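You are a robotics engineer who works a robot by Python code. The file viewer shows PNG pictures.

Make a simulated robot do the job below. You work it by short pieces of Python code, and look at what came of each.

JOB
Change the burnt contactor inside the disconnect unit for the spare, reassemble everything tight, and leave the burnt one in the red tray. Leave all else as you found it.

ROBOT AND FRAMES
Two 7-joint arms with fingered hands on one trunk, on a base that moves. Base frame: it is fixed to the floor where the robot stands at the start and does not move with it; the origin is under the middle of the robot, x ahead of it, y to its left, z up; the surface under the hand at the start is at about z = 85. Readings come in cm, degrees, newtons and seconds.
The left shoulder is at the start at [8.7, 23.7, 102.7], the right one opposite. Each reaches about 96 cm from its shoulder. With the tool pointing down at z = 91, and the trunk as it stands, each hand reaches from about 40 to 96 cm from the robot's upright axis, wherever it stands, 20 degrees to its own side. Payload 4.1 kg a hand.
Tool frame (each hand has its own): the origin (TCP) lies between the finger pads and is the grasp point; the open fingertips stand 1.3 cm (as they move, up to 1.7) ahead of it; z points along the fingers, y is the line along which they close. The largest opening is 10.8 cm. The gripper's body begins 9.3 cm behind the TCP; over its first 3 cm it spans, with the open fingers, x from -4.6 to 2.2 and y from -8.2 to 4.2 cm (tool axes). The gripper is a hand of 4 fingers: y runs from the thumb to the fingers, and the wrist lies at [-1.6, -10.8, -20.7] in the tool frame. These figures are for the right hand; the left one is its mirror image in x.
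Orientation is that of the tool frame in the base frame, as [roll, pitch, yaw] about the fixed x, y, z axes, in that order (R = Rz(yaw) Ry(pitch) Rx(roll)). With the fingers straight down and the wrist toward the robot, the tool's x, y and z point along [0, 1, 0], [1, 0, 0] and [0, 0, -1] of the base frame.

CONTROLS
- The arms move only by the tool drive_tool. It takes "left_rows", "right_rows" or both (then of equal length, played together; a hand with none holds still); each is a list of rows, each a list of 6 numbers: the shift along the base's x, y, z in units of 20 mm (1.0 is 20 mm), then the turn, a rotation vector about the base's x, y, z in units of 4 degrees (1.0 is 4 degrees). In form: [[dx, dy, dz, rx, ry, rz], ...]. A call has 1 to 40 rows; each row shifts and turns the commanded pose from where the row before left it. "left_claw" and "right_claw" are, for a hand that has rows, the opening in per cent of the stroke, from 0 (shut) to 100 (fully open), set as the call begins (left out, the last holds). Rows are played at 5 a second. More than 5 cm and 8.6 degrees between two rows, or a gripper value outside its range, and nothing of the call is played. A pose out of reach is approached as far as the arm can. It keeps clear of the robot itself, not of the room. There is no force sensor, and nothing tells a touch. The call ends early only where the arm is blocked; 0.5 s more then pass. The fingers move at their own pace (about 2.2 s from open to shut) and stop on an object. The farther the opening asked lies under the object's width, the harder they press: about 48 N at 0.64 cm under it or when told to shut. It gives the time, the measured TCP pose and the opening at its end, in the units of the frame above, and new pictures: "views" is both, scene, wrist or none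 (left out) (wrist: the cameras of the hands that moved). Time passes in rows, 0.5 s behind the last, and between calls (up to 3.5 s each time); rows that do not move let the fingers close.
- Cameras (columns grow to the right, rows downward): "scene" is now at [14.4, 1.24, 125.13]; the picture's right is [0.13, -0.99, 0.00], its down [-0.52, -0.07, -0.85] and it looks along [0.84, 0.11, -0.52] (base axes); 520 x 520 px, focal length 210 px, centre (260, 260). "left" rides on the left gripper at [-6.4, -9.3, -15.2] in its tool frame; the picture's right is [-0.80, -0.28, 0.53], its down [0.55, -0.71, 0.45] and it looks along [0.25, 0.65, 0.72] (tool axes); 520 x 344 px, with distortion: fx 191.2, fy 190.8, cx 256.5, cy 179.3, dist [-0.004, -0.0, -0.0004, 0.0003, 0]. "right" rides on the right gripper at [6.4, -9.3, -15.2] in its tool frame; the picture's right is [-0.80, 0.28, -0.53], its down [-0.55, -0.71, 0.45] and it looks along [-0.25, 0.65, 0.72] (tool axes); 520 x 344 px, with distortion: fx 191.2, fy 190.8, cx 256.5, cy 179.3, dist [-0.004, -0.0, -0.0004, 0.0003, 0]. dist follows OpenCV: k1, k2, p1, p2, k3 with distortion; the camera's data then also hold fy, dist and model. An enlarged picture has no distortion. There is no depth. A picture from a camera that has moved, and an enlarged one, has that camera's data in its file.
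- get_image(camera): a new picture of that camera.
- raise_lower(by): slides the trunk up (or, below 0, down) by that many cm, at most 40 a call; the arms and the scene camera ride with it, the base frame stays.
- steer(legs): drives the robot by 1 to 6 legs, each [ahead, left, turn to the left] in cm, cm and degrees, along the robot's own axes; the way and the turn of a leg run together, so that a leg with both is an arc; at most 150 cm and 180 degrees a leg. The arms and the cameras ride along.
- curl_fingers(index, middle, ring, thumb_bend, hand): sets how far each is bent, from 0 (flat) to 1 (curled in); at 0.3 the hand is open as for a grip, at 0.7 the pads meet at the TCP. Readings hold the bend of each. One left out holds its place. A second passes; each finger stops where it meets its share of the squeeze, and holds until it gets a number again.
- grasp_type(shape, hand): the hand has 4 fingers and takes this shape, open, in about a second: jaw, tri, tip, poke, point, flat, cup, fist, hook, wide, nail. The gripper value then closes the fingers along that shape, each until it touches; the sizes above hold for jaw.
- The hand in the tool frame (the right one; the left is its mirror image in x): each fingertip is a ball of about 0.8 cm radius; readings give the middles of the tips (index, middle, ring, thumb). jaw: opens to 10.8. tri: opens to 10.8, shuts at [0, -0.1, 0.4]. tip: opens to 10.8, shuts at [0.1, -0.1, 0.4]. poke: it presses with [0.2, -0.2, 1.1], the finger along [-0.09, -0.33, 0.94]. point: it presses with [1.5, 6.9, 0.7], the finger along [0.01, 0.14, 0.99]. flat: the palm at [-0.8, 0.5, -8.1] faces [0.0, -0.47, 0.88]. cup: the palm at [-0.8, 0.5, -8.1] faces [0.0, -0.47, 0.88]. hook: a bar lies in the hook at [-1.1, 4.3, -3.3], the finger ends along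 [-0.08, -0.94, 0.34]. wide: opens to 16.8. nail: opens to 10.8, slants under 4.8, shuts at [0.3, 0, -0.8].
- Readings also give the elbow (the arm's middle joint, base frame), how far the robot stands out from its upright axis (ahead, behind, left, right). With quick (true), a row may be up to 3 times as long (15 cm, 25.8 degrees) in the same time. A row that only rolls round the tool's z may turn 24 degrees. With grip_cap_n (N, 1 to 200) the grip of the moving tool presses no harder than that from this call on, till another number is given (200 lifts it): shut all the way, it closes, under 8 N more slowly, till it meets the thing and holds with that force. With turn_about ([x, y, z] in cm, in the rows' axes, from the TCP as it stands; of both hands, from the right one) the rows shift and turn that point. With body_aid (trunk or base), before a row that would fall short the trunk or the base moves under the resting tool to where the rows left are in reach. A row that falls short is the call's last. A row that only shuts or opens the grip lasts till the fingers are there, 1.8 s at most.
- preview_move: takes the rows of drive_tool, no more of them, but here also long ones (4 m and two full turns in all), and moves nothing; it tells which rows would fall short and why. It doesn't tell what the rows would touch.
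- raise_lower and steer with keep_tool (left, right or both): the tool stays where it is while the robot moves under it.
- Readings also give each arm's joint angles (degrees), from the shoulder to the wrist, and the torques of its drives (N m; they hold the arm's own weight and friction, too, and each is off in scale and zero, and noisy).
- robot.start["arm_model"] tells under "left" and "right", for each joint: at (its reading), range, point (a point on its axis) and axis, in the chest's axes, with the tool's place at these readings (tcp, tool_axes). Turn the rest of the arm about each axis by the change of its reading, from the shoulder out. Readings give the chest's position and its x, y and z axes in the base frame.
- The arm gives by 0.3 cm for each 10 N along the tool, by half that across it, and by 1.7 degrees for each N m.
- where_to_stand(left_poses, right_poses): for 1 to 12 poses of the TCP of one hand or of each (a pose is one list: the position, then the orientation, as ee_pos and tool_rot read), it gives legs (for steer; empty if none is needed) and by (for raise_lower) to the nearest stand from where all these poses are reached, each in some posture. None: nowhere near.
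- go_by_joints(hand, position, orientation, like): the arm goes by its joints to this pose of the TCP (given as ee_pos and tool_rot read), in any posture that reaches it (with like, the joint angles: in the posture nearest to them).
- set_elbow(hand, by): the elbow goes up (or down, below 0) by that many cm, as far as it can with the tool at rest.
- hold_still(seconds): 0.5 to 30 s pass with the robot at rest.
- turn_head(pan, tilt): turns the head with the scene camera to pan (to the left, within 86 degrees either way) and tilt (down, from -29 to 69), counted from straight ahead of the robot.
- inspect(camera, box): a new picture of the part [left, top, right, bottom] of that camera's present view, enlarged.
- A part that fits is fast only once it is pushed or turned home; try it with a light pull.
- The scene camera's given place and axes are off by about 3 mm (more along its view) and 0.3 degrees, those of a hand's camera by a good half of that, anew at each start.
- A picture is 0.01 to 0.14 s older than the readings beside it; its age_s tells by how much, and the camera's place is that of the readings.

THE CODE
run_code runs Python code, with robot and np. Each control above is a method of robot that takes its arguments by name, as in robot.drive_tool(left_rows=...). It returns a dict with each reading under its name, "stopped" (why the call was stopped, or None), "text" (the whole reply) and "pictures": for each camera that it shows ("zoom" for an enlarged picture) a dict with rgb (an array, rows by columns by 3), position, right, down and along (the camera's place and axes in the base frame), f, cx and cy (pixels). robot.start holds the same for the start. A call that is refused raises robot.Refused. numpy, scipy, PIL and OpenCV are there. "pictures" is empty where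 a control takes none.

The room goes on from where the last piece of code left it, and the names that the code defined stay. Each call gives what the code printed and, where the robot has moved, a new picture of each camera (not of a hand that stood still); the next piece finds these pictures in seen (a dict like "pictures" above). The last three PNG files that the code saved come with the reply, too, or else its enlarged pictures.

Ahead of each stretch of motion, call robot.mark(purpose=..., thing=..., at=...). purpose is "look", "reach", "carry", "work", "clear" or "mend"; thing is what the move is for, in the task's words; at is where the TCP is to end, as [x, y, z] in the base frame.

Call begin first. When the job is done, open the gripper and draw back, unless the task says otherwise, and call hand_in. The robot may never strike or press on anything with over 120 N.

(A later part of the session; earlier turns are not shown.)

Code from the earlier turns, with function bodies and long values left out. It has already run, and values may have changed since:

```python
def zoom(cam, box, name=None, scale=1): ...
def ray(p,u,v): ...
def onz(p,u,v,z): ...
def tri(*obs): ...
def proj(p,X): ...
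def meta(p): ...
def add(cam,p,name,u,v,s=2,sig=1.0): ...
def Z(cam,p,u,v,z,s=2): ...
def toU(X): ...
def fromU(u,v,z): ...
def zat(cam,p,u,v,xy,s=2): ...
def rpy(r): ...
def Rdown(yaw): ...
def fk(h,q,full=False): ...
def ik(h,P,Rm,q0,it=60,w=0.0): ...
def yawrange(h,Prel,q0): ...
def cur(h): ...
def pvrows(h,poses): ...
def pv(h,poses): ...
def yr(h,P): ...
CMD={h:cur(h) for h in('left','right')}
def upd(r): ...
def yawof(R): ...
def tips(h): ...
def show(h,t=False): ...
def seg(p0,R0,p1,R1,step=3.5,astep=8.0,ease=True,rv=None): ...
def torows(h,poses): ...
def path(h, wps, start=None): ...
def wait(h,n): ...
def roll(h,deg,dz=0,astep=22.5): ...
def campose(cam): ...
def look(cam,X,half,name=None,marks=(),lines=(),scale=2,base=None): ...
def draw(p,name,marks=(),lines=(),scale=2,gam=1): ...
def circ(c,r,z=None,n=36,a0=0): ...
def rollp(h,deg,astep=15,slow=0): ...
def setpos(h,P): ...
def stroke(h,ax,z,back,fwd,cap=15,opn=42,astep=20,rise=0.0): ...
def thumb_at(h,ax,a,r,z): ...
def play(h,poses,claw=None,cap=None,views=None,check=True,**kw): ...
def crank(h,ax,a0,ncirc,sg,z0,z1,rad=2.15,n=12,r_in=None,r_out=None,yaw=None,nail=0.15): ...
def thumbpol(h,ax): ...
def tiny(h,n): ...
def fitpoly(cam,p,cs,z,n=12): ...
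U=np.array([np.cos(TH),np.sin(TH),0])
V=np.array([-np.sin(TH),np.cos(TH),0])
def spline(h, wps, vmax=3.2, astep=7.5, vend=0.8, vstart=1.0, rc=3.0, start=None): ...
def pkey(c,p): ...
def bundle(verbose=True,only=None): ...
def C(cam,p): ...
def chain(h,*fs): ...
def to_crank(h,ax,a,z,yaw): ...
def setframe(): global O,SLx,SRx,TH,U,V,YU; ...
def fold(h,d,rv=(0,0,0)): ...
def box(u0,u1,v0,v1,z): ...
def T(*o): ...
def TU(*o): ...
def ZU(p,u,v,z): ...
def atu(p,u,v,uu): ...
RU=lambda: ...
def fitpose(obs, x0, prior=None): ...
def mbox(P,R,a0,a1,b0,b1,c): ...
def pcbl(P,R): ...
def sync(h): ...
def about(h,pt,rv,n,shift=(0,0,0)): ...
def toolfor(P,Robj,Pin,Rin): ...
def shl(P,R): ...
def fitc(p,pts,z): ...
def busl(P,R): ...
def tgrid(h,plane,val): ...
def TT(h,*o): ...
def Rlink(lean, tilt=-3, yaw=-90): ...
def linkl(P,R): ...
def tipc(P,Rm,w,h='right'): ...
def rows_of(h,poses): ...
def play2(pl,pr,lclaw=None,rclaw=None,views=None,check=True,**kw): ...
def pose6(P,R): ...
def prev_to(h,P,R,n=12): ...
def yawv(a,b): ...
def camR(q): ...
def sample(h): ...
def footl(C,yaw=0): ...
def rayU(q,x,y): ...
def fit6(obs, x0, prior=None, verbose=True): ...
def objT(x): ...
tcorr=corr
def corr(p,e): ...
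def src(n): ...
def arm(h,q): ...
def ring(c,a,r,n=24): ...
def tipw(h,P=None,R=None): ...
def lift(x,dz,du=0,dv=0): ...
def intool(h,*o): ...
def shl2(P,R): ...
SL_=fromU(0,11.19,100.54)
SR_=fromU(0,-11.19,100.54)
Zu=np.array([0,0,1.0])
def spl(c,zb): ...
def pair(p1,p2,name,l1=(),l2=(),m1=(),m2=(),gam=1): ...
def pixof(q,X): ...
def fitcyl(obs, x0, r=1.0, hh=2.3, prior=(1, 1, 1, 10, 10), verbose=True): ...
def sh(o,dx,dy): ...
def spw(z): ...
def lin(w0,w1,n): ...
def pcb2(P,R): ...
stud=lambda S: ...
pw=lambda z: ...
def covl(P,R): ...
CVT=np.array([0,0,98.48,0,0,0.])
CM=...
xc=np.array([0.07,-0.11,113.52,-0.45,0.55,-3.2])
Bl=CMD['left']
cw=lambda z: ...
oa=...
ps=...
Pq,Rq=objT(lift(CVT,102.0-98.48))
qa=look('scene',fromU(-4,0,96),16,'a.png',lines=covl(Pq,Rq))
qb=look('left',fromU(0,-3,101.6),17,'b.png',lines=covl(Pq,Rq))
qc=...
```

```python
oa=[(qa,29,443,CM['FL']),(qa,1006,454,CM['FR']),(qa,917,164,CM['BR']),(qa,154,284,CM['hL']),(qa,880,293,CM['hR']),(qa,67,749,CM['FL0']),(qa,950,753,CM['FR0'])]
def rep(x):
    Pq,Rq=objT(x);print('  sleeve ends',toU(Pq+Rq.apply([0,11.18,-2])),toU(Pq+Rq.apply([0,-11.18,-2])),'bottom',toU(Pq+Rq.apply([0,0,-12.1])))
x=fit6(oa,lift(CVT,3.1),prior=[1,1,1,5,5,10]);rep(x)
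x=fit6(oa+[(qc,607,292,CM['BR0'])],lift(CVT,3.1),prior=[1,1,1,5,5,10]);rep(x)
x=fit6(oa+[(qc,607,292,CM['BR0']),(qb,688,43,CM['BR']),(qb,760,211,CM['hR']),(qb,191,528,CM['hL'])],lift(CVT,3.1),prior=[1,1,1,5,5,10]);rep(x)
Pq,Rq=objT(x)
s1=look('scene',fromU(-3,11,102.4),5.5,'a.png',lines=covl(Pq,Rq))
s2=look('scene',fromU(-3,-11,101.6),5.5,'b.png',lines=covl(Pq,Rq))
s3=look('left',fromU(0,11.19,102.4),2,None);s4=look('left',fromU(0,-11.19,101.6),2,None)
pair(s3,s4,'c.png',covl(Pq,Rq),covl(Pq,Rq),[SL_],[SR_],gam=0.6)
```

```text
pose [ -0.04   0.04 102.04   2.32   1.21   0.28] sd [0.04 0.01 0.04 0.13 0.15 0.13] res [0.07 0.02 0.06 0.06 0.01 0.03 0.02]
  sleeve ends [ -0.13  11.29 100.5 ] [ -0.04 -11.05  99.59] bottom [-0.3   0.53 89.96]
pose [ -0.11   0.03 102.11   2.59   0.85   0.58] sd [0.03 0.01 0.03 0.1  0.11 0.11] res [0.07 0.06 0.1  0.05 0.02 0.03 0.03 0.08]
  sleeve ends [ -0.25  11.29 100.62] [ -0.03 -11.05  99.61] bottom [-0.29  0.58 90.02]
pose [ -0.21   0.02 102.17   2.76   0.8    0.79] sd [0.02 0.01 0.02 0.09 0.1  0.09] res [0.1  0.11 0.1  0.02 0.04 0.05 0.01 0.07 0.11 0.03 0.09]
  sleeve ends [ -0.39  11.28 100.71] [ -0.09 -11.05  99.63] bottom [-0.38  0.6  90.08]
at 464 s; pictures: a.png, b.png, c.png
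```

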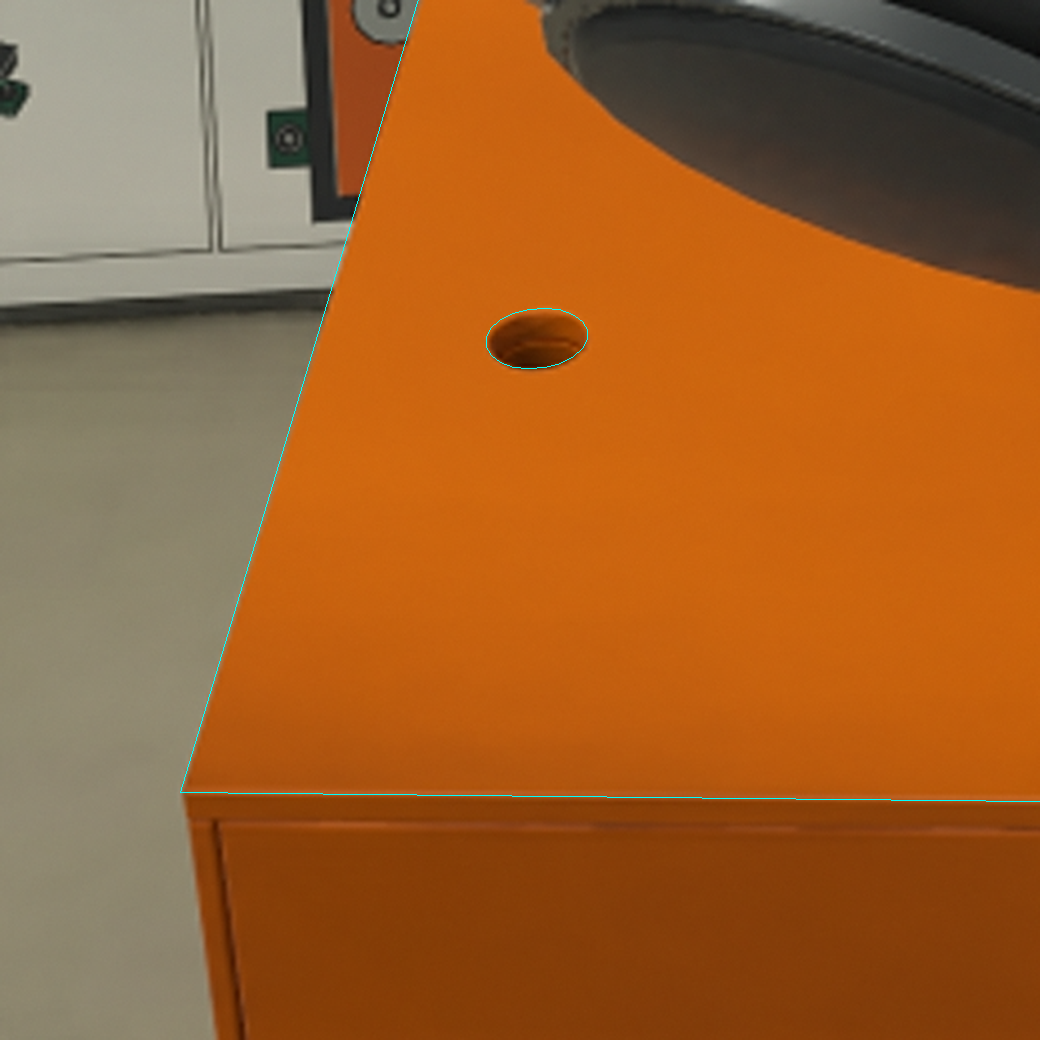

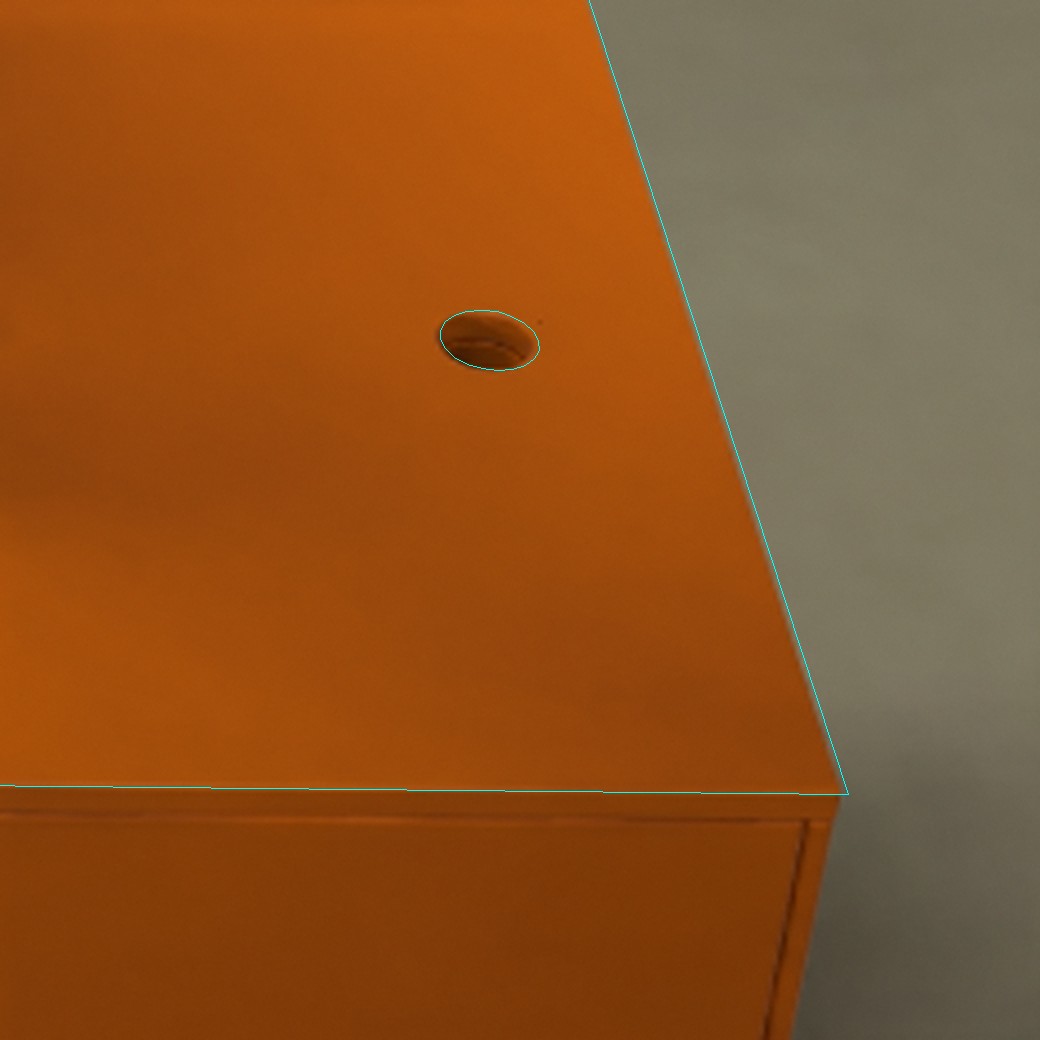

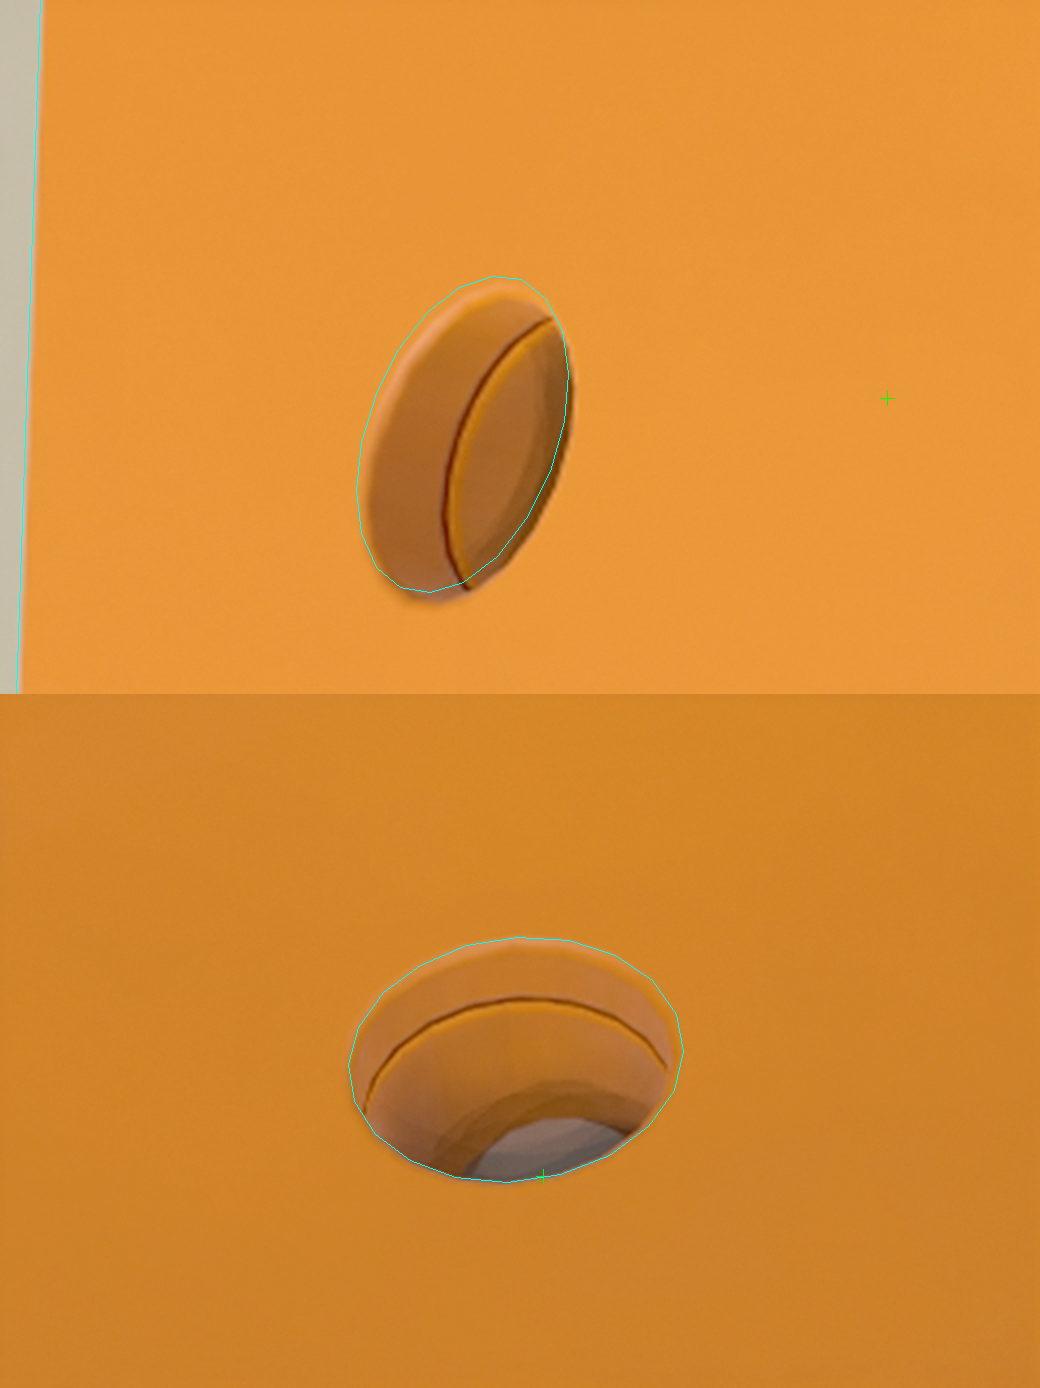

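```python
import linecache
for n in ['about','play','look','covl','rep','fit6','to_crank','crank','rollp','show','tcorr','lin','wait']:
    try:
        src(n)
    except Exception as e:
        print(n,e)
    print('-----')
ks=sorted([k for k in linecache.cache if k.startswith('code')],key=lambda s:int(s[4:]) if s[4:].isdigit() else -1)
print(ks[-5:])
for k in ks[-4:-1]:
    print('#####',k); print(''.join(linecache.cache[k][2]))
```

```text
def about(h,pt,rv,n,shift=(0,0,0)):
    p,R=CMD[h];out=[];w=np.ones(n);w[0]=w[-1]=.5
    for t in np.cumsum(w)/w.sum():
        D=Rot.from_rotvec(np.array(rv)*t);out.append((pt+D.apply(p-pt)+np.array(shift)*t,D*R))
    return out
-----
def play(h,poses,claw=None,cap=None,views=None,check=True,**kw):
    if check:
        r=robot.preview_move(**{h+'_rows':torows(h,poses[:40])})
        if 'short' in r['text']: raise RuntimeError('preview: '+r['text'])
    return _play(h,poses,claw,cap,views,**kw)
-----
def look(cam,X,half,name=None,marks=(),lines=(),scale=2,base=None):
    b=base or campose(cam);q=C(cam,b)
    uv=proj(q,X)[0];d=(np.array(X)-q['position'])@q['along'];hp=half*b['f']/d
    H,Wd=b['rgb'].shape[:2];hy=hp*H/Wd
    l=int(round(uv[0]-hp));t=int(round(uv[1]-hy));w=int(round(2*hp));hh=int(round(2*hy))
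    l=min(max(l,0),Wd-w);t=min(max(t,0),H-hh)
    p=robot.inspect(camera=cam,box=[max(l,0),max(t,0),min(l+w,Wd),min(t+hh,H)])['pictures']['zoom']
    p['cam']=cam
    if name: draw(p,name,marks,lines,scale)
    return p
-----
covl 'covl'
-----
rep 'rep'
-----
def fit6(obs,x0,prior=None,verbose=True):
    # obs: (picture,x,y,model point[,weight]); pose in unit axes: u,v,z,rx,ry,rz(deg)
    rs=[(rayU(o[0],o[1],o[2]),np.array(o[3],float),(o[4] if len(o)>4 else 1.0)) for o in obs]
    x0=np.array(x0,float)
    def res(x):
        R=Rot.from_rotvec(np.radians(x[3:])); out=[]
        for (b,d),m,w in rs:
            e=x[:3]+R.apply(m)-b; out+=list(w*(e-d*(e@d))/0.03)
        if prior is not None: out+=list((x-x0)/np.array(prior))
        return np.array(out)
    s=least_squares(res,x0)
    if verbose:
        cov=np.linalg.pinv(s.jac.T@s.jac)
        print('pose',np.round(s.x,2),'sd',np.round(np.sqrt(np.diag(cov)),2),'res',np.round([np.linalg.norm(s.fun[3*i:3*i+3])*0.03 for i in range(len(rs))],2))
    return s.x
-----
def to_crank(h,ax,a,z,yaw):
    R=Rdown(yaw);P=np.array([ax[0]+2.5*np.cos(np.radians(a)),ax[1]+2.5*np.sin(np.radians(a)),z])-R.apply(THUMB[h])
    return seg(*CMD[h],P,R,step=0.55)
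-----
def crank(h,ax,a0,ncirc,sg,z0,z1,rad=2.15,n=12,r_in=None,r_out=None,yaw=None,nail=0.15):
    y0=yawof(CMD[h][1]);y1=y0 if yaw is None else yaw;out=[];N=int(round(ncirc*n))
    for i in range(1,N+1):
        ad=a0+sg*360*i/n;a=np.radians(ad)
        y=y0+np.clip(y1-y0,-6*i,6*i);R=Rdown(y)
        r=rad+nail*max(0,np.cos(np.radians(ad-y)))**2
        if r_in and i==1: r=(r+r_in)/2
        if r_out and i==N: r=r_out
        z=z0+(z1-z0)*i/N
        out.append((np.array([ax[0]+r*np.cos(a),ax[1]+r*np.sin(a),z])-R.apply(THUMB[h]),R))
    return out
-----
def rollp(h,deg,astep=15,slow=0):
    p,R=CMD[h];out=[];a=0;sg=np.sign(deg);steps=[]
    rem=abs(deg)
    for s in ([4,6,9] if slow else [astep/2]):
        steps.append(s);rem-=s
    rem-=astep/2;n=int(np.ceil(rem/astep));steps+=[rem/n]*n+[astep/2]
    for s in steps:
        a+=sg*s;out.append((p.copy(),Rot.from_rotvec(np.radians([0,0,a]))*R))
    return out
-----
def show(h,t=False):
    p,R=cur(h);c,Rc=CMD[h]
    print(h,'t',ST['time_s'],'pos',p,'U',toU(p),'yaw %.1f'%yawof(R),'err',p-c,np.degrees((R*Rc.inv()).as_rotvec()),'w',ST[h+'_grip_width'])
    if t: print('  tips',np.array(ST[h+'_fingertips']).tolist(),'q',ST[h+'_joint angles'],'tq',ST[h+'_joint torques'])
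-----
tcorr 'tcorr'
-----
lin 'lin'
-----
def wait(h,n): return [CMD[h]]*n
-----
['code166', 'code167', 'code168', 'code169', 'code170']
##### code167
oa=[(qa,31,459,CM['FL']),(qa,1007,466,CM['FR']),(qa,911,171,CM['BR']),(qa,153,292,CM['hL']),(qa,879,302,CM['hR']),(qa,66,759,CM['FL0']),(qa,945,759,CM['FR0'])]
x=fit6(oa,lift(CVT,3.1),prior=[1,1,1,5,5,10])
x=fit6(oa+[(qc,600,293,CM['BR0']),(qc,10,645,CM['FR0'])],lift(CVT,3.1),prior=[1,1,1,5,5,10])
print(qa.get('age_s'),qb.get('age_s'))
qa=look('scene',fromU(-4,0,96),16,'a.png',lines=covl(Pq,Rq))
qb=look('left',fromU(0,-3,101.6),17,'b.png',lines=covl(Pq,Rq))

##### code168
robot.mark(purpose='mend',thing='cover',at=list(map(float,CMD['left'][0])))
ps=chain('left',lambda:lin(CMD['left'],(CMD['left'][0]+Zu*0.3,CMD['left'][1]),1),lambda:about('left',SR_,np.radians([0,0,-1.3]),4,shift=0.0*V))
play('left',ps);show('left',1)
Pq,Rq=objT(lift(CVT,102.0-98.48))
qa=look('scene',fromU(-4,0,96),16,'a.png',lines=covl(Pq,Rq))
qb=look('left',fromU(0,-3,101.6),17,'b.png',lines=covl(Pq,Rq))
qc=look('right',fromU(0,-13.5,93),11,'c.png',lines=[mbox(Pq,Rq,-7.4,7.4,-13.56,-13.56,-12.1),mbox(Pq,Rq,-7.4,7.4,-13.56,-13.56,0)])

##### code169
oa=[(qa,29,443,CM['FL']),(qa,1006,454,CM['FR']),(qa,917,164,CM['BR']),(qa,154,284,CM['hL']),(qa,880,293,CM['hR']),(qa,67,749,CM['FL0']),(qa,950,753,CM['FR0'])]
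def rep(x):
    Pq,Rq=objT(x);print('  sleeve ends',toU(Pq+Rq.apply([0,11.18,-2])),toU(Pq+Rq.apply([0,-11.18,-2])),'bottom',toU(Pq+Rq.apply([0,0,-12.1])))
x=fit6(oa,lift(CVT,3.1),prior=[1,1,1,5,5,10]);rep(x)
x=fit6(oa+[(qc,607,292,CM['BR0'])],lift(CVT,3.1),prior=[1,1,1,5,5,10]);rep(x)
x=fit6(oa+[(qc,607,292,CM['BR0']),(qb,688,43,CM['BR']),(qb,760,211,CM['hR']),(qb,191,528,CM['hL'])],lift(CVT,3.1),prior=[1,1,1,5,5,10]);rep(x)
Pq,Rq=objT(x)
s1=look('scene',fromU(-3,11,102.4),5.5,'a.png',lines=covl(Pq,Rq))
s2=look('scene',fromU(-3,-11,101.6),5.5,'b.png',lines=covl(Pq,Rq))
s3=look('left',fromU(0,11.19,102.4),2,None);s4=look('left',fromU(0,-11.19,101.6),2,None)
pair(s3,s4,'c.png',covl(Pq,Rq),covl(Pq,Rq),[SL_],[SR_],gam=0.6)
at 464 s; pictures: none, as the robot has not moved
```

```python
robot.mark(purpose='mend',thing='cover',at=list(map(float,CMD['left'][0])))
ps=about('left',SR_,np.radians([0,0,-0.7]),3,shift=-0.1*V)
play('left',ps+[ps[-1]]);show('left',1)
Pq,Rq=objT(lift(CVT,102.0-98.48))
qa=look('scene',fromU(-4,0,96),16,'a.png',lines=covl(Pq,Rq))
qb=look('left',fromU(0,-3,101.6),17,'b.png',lines=covl(Pq,Rq))
qc=look('right',fromU(0,-13.5,93),11,'c.png',lines=[mbox(Pq,Rq,-7.4,7.4,-13.56,-13.56,-12.1),mbox(Pq,Rq,-7.4,7.4,-13.56,-13.56,0)])
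print(CM,CVT)
```

```text
left t 465.6 pos [ 63.87   8.57 103.68] U [  0.21  -0.24 103.68] yaw 9.3 err [-0.06 -0.24  0.2 ] [0.3  0.42 0.11] w 0.97
  tips [[-1.06, 1.24, 0.41], [1.01, 1.22, 0.38], [2.69, -0.45, -7.18], [-0.02, -1.38, 0.35]] q [105.8, 53.4, -99.1, 123.1, 63.4, -74.5, 107.9] tq [23.22, 5.63, 9.93, -3.67, -1.9, -0.45, 0.06]
{'FL': (-7.4, 13.56, 0), 'FR': (-7.4, -13.56, 0), 'BL': (7.4, 13.56, 0), 'BR': (7.4, -13.56, 0), 'hL': (0, 11.18, 0), 'hR': (0, -11.18, 0), 'FL0': (-7.4, 13.56, -12.1), 'FR0': (-7.4, -13.56, -12.1), 'BR0': (7.4, -13.56, -12.1)} [ 0.    0.   98.48  0.    0.    0.  ]
at 466 s; pictures: scene, a.png, b.png, c.png
```

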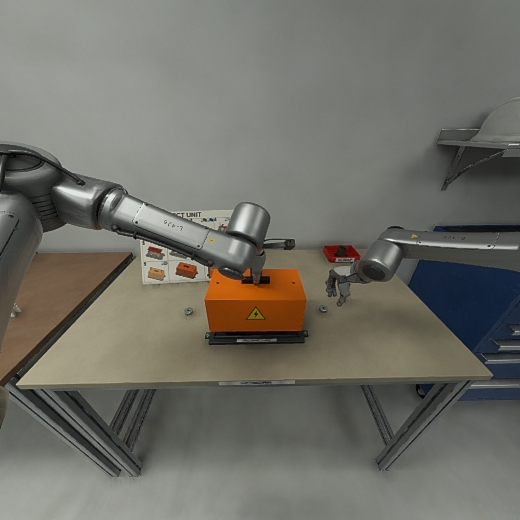

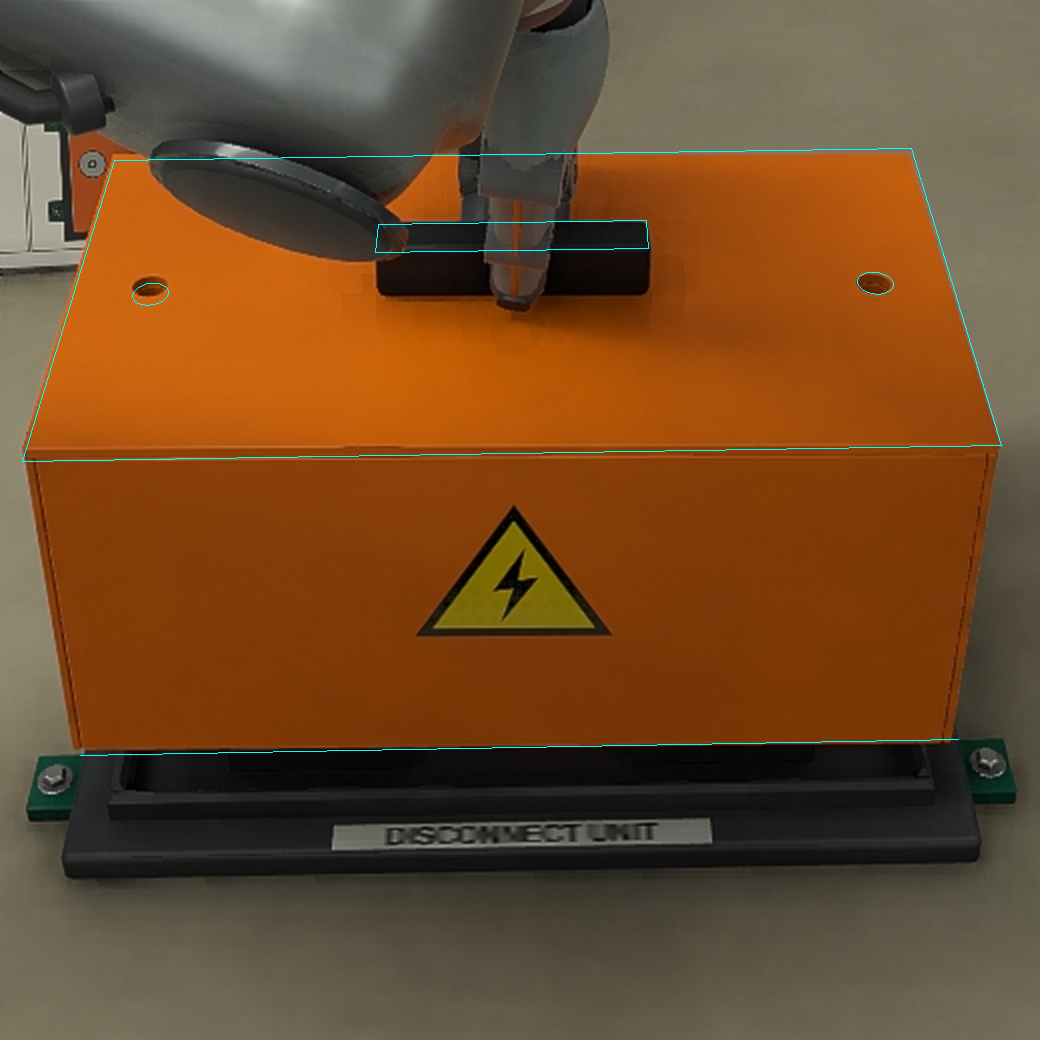

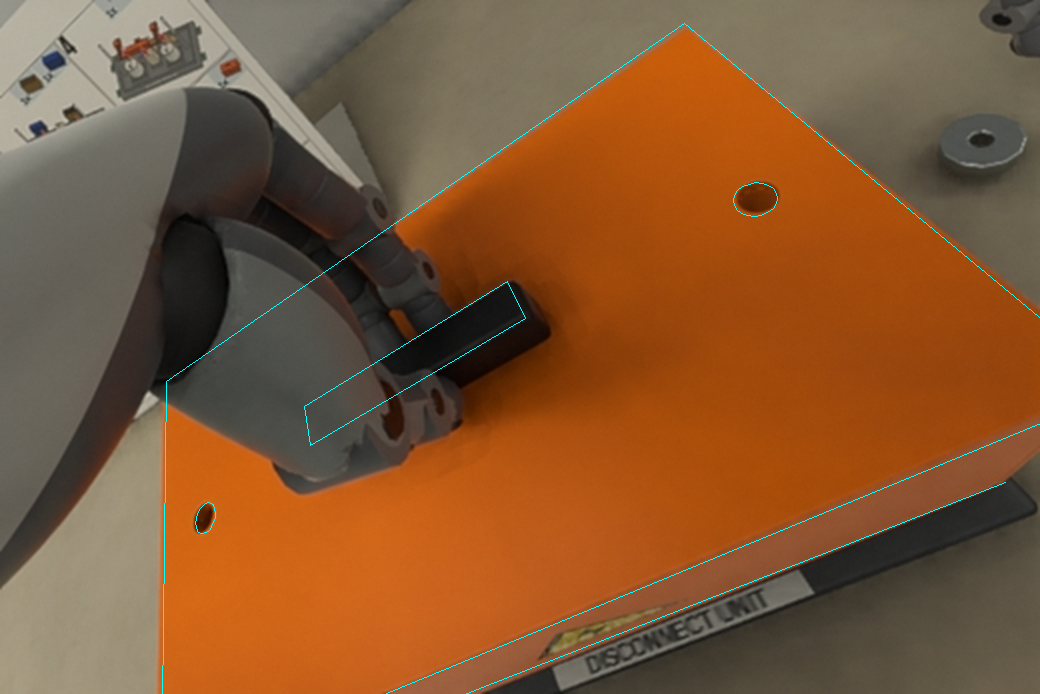

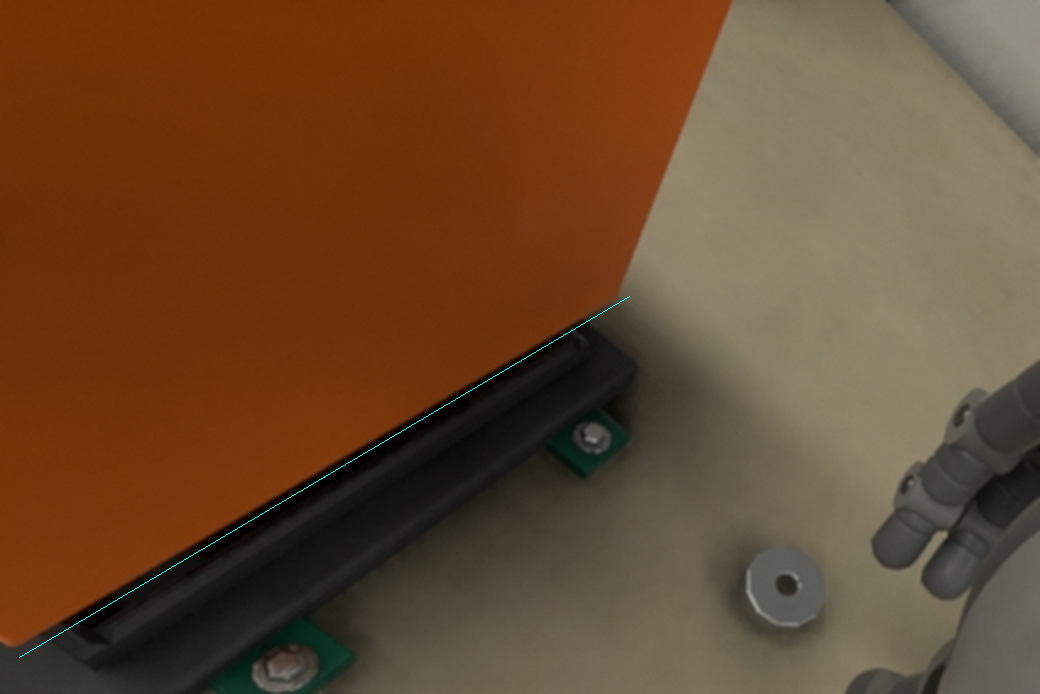

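```python
oa=[(qa,26,449,CM['FL']),(qa,1001,446,CM['FR']),(qa,912,154,CM['BR']),(qa,150,286,CM['hL']),(qa,875,284,CM['hR']),(qa,76,750,CM['FL0']),(qa,955,742,CM['FR0'])]
x=fit6(oa,lift(CVT,3.5),prior=[1,1,1,5,5,10]);rep(x)
x=fit6(oa+[(qc,617,293,CM['BR0']),(qc,14,646,CM['FR0'])],lift(CVT,3.5),prior=[1,1,1,5,5,10]);rep(x)
x=fit6(oa+[(qc,617,293,CM['BR0']),(qc,14,646,CM['FR0']),(qb,685,25,CM['BR']),(qb,756,199,CM['hR']),(qb,205,518,CM['hL'])],lift(CVT,3.5),prior=[1,1,1,5,5,10]);rep(x)
Pq,Rq=objT(x)
s1=look('scene',fromU(-3,11,102.0),5.5,'a.png',lines=covl(Pq,Rq))
s2=look('scene',fromU(-3,-11,102.0),5.5,'b.png',lines=covl(Pq,Rq))
s3=look('left',fromU(0,11.19,102.0),2,None);s4=look('left',fromU(0,-11.19,102.0),2,None)
pair(s3,s4,'c.png',covl(Pq,Rq),covl(Pq,Rq),[SL_],[SR_],gam=0.6)
print(CMD['left'][0],toU(CMD['left'][0]),CMD['left'][1].as_euler('xyz',degrees=True))
```

```text
pose [  0.15  -0.05 102.     0.85   0.77   0.02] sd [0.04 0.01 0.04 0.13 0.15 0.13] res [0.05 0.04 0.03 0.09 0.02 0.04 0.03]
  sleeve ends [  0.12  11.16 100.17] [  0.12 -11.2   99.83] bottom [-0.02  0.13 89.9 ]
pose [  0.04  -0.05 102.1    1.3    0.6    0.49] sd [0.03 0.01 0.03 0.09 0.11 0.09] res [0.06 0.07 0.09 0.03 0.02 0.12 0.07 0.12 0.11]
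  sleeve ends [ -0.07  11.17 100.36] [  0.11 -11.18  99.85] bottom [-0.09  0.23 90.01]
pose [  0.05  -0.05 102.08   1.12   0.51   0.34] sd [0.02 0.01 0.02 0.08 0.09 0.07] res [0.08 0.06 0.07 0.05 0.03 0.08 0.05 0.17 0.13 0.08 0.04 0.17]
  sleeve ends [ -0.04  11.17 100.3 ] [  0.09 -11.19  99.86] bottom [-0.06  0.18 89.98]
[ 63.93   8.81 103.48] [  0.3   -0.01 103.48] [179.44  -0.43  99.2 ]
at 466 s; pictures: a.png, b.png, c.png
```

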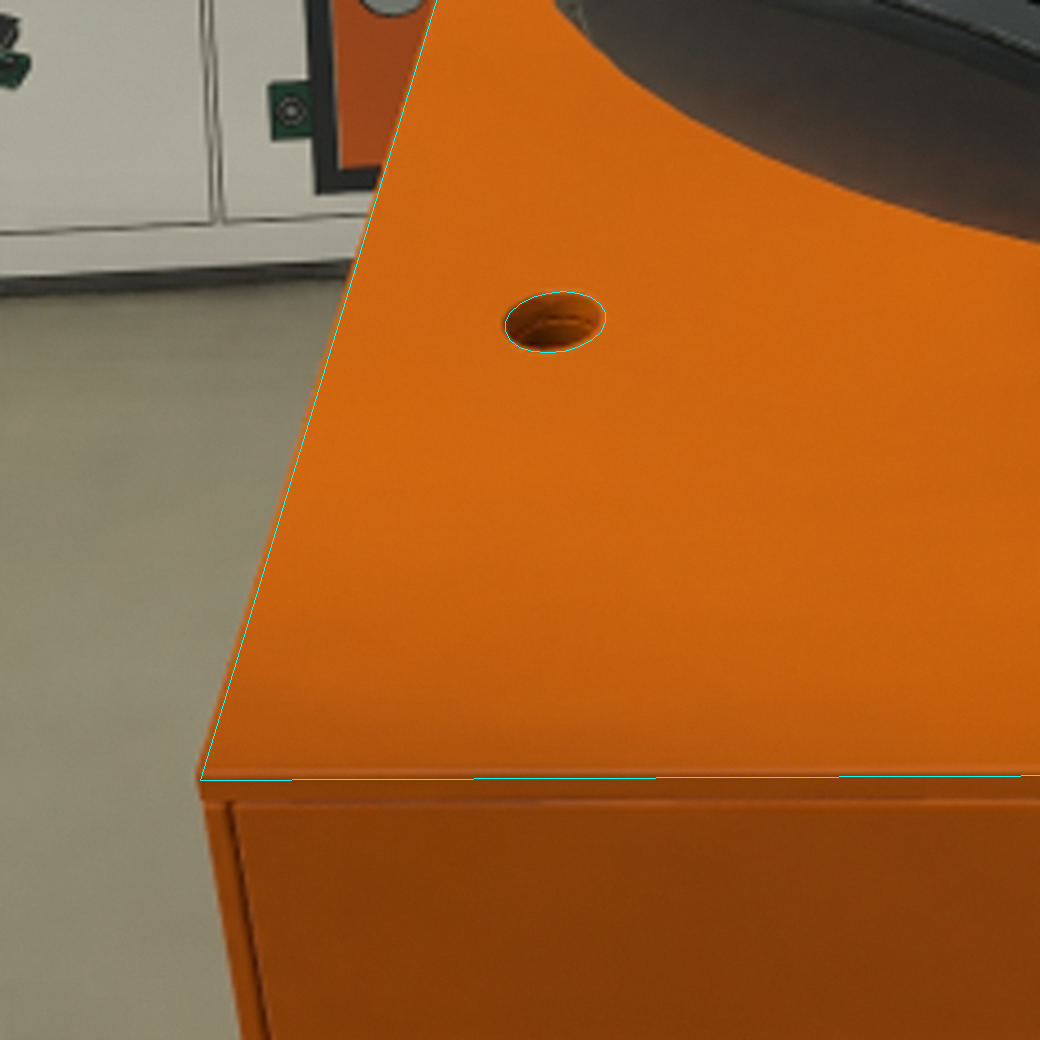

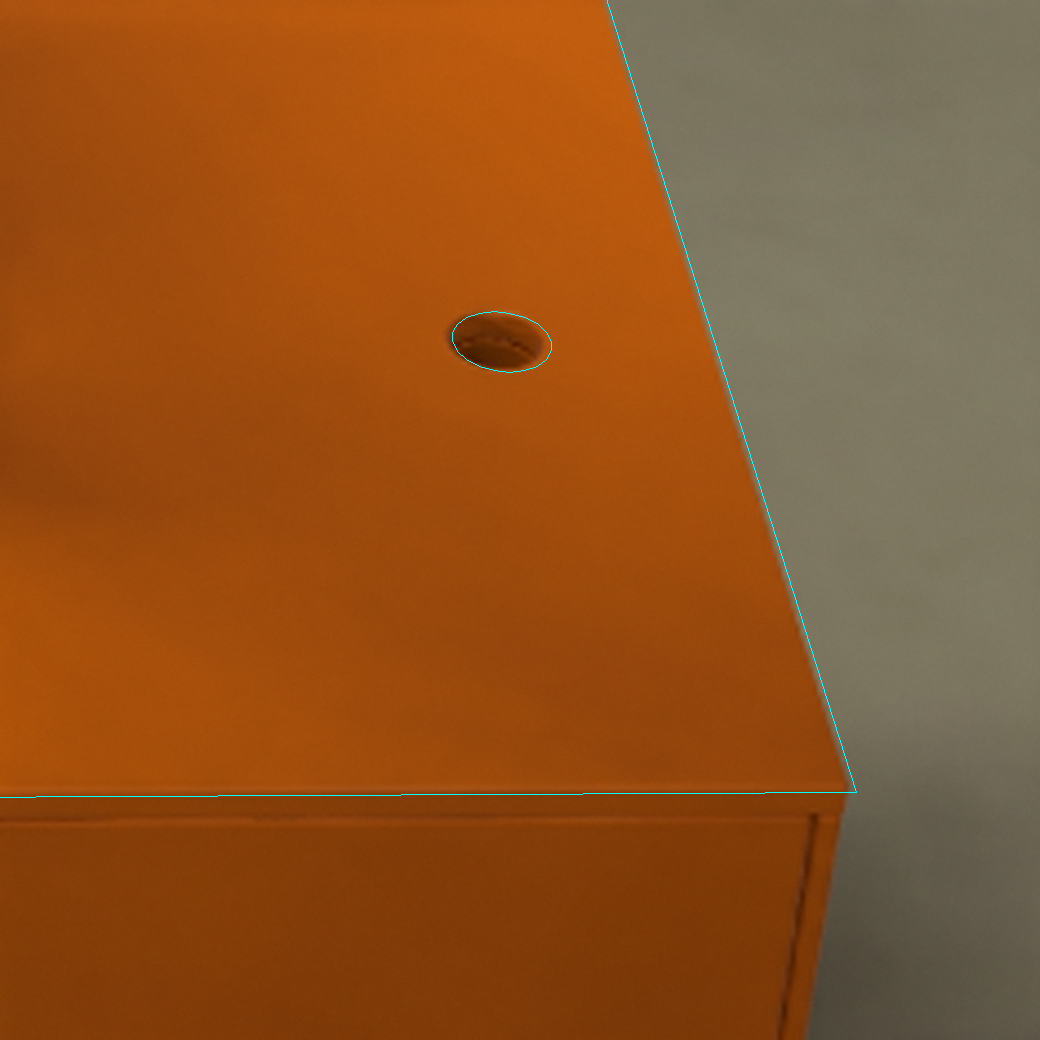

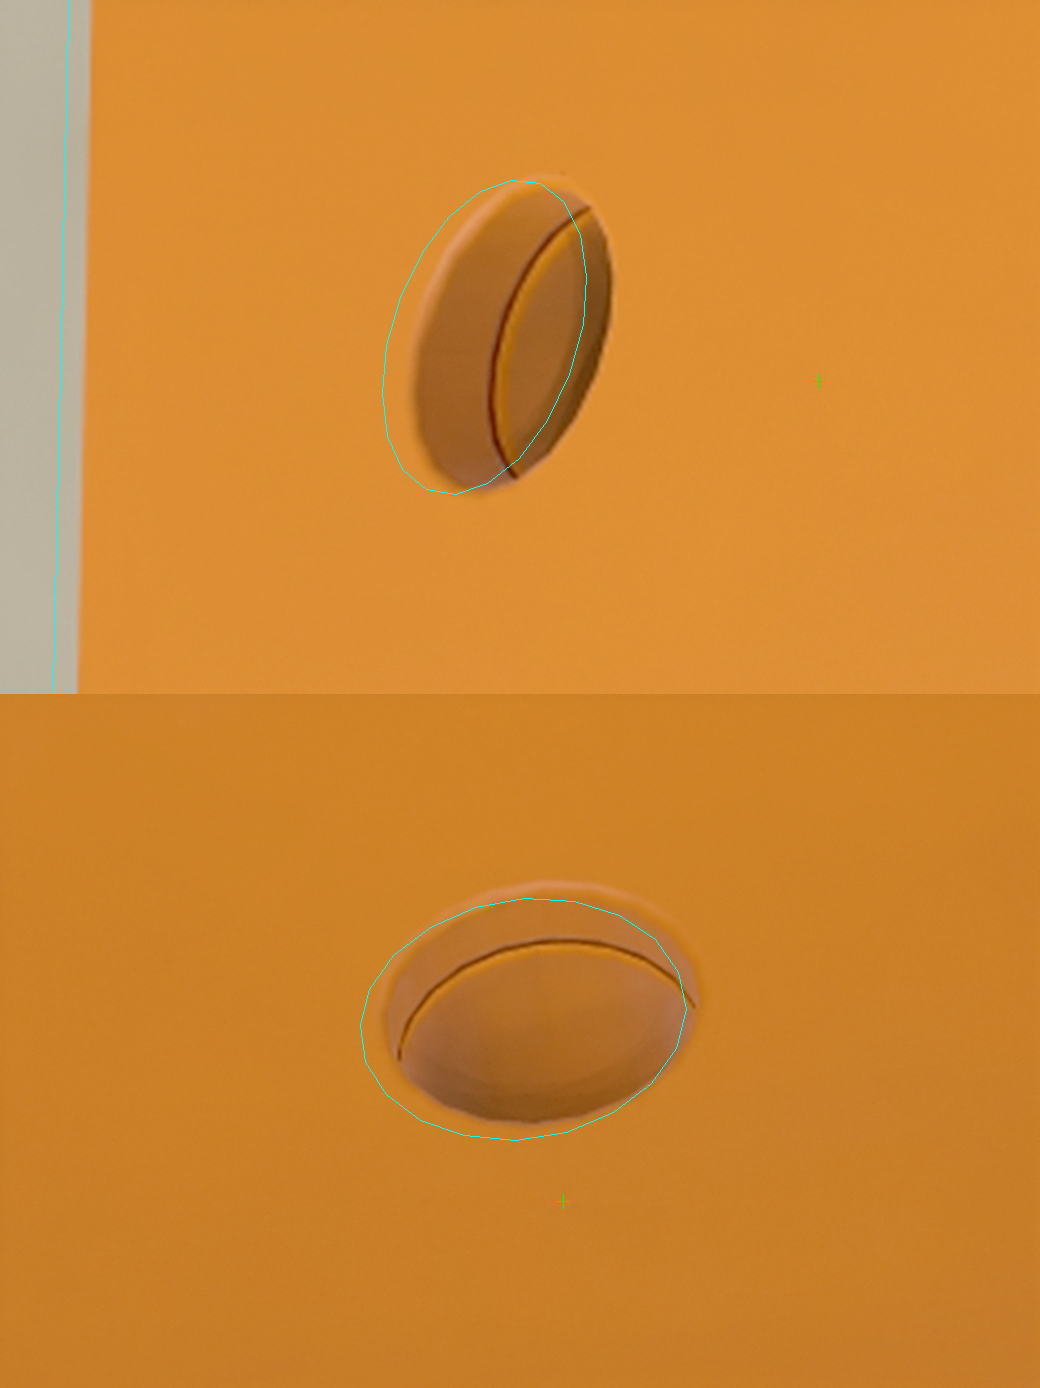

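```python
robot.mark(purpose='carry',thing='cover',at=list(map(float,CMD['left'][0]-Zu*3.4)))
rv=np.radians(-0.6*U-0.5*V)
ps=about('left',fromU(0,0,100.5),rv,6,shift=-2.0*Zu)
play('left',ps);show('left',1)
Pq,Rq=objT(lift(CVT,1.6))
qa=look('scene',fromU(-4,0,94),16,'a.png',lines=covl(Pq,Rq))
qb=look('left',fromU(0,-3,100),17,'b.png',lines=covl(Pq,Rq))
qc=look('right',fromU(0,-13.5,91),11,'c.png',lines=[mbox(Pq,Rq,-7.4,7.4,-13.56,-13.56,-12.1),mbox(Pq,Rq,-7.4,7.4,-13.56,-13.56,0)])
```

```text
left t 467.3 pos [ 63.86   8.77 101.61] U [  0.22  -0.04 101.61] yaw 9.2 err [-0.04 -0.07  0.13] [-0.13  0.03  0.  ] w 0.97
  tips [[-1.06, 1.24, 0.41], [1.01, 1.22, 0.38], [2.69, -0.45, -7.18], [-0.02, -1.38, 0.35]] q [103.2, 53.3, -99.9, 124.0, 59.0, -73.9, 110.2] tq [23.28, 6.71, 9.96, -3.96, -1.88, -0.62, 0.05]
at 467 s; pictures: scene, left, a.png, b.png, c.png
```

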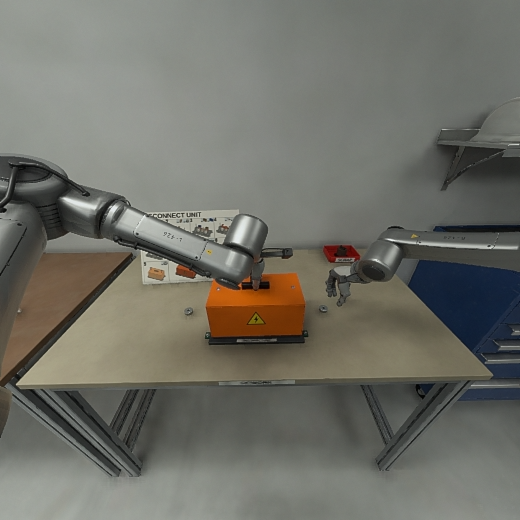

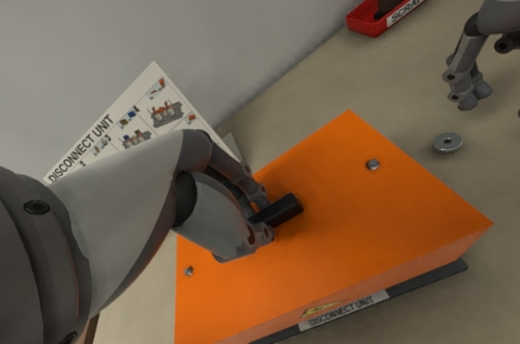

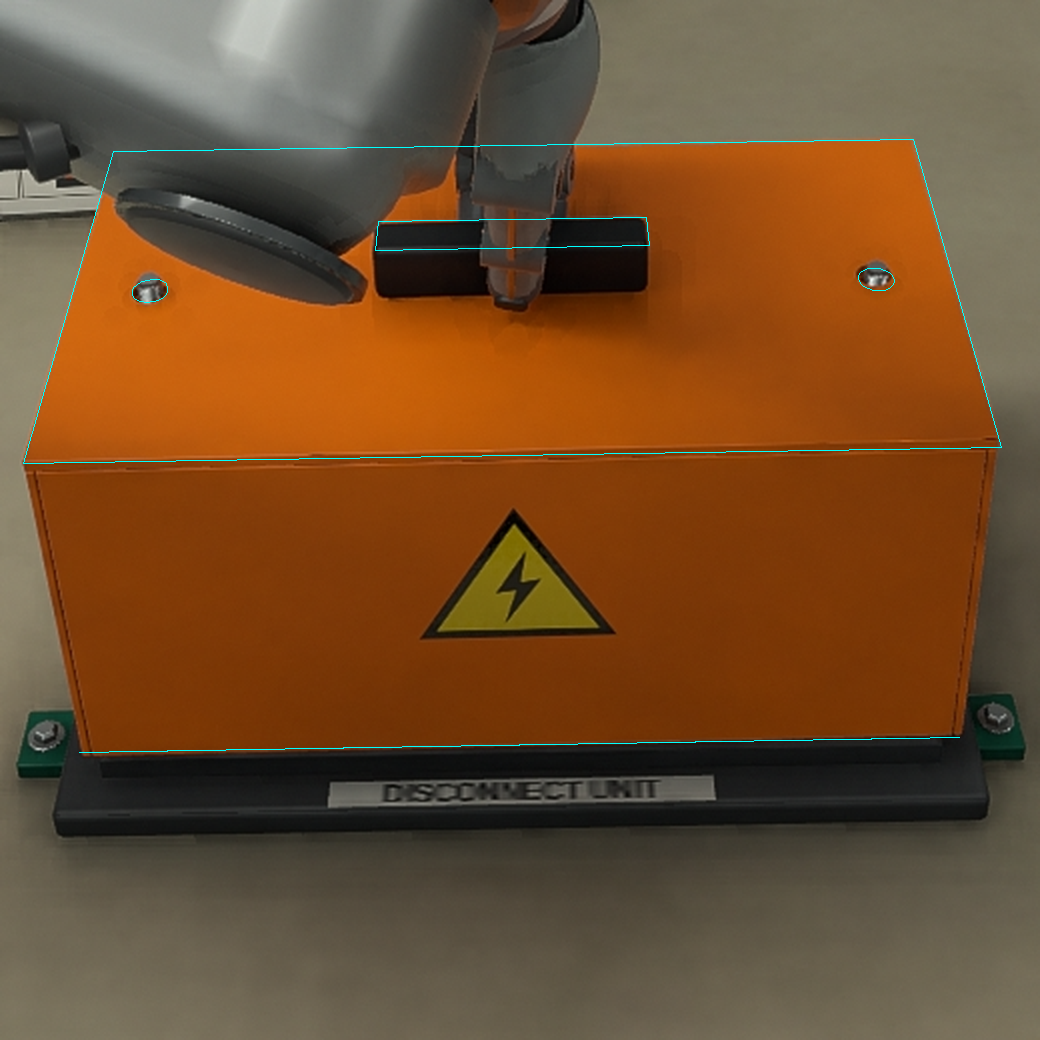

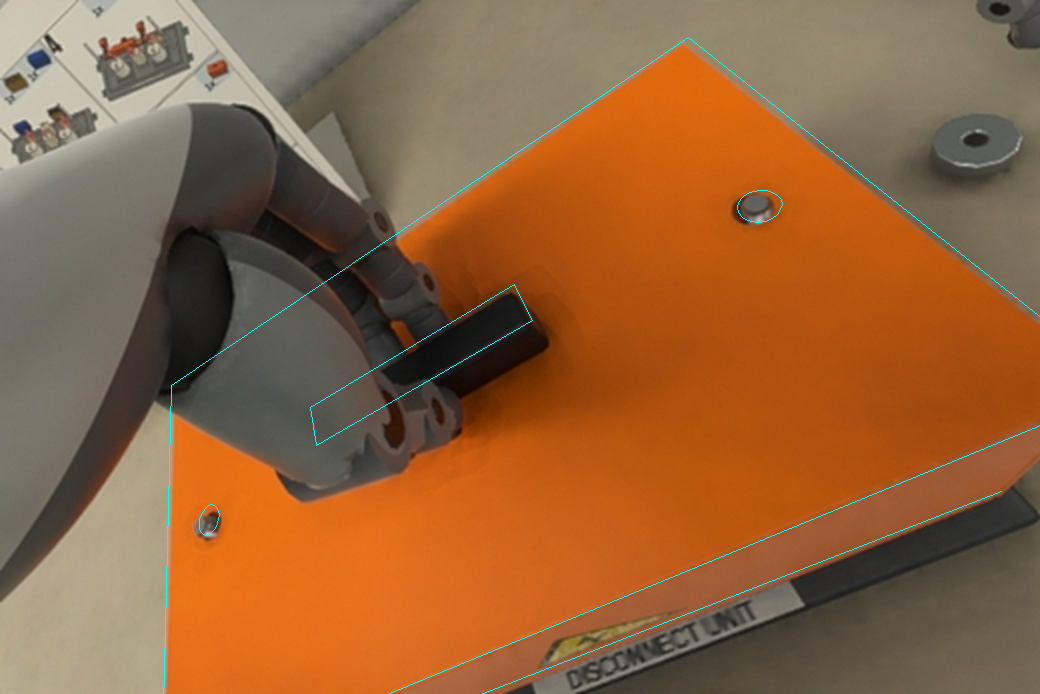

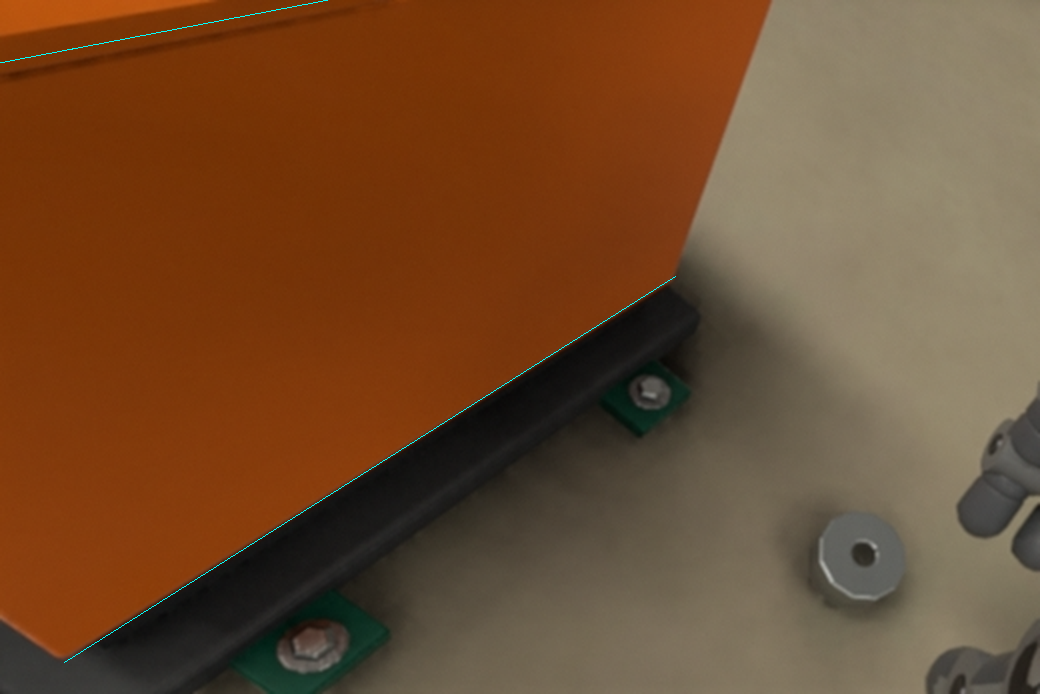

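```python
ps=about('left',fromU(0,0,100.0),np.radians(0.25*U),6,shift=-1.65*Zu)
play('left',ps);show('left',1)
Pq,Rq=objT(CVT)
qa=look('scene',fromU(-4,0,93),16,'a.png',lines=covl(Pq,Rq))
qb=look('left',fromU(0,-3,98.5),17,'b.png',lines=covl(Pq,Rq))
qc=look('right',fromU(0,-13.5,90),11,'c.png',lines=[mbox(Pq,Rq,-7.4,7.4,-13.56,-13.56,-12.1),mbox(Pq,Rq,-7.4,7.4,-13.56,-13.56,0)])
```

```text
left t 469.0 pos [ 63.82   8.83 100.04] U [  0.19   0.03 100.04] yaw 9.1 err [-0.08  0.    0.21] [ 0.2   0.19 -0.1 ] w 0.97
  tips [[-0.9, 1.06, 0.38], [1.01, 1.22, 0.38], [2.69, -0.45, -7.18], [0.02, -1.54, 0.36]] q [101.7, 52.4, -100.5, 123.7, 57.2, -74.1, 110.9] tq [22.01, 5.92, 9.66, -4.27, -1.64, -0.71, 0.06]
at 469 s; pictures: scene, left, a.png, b.png, c.png
```

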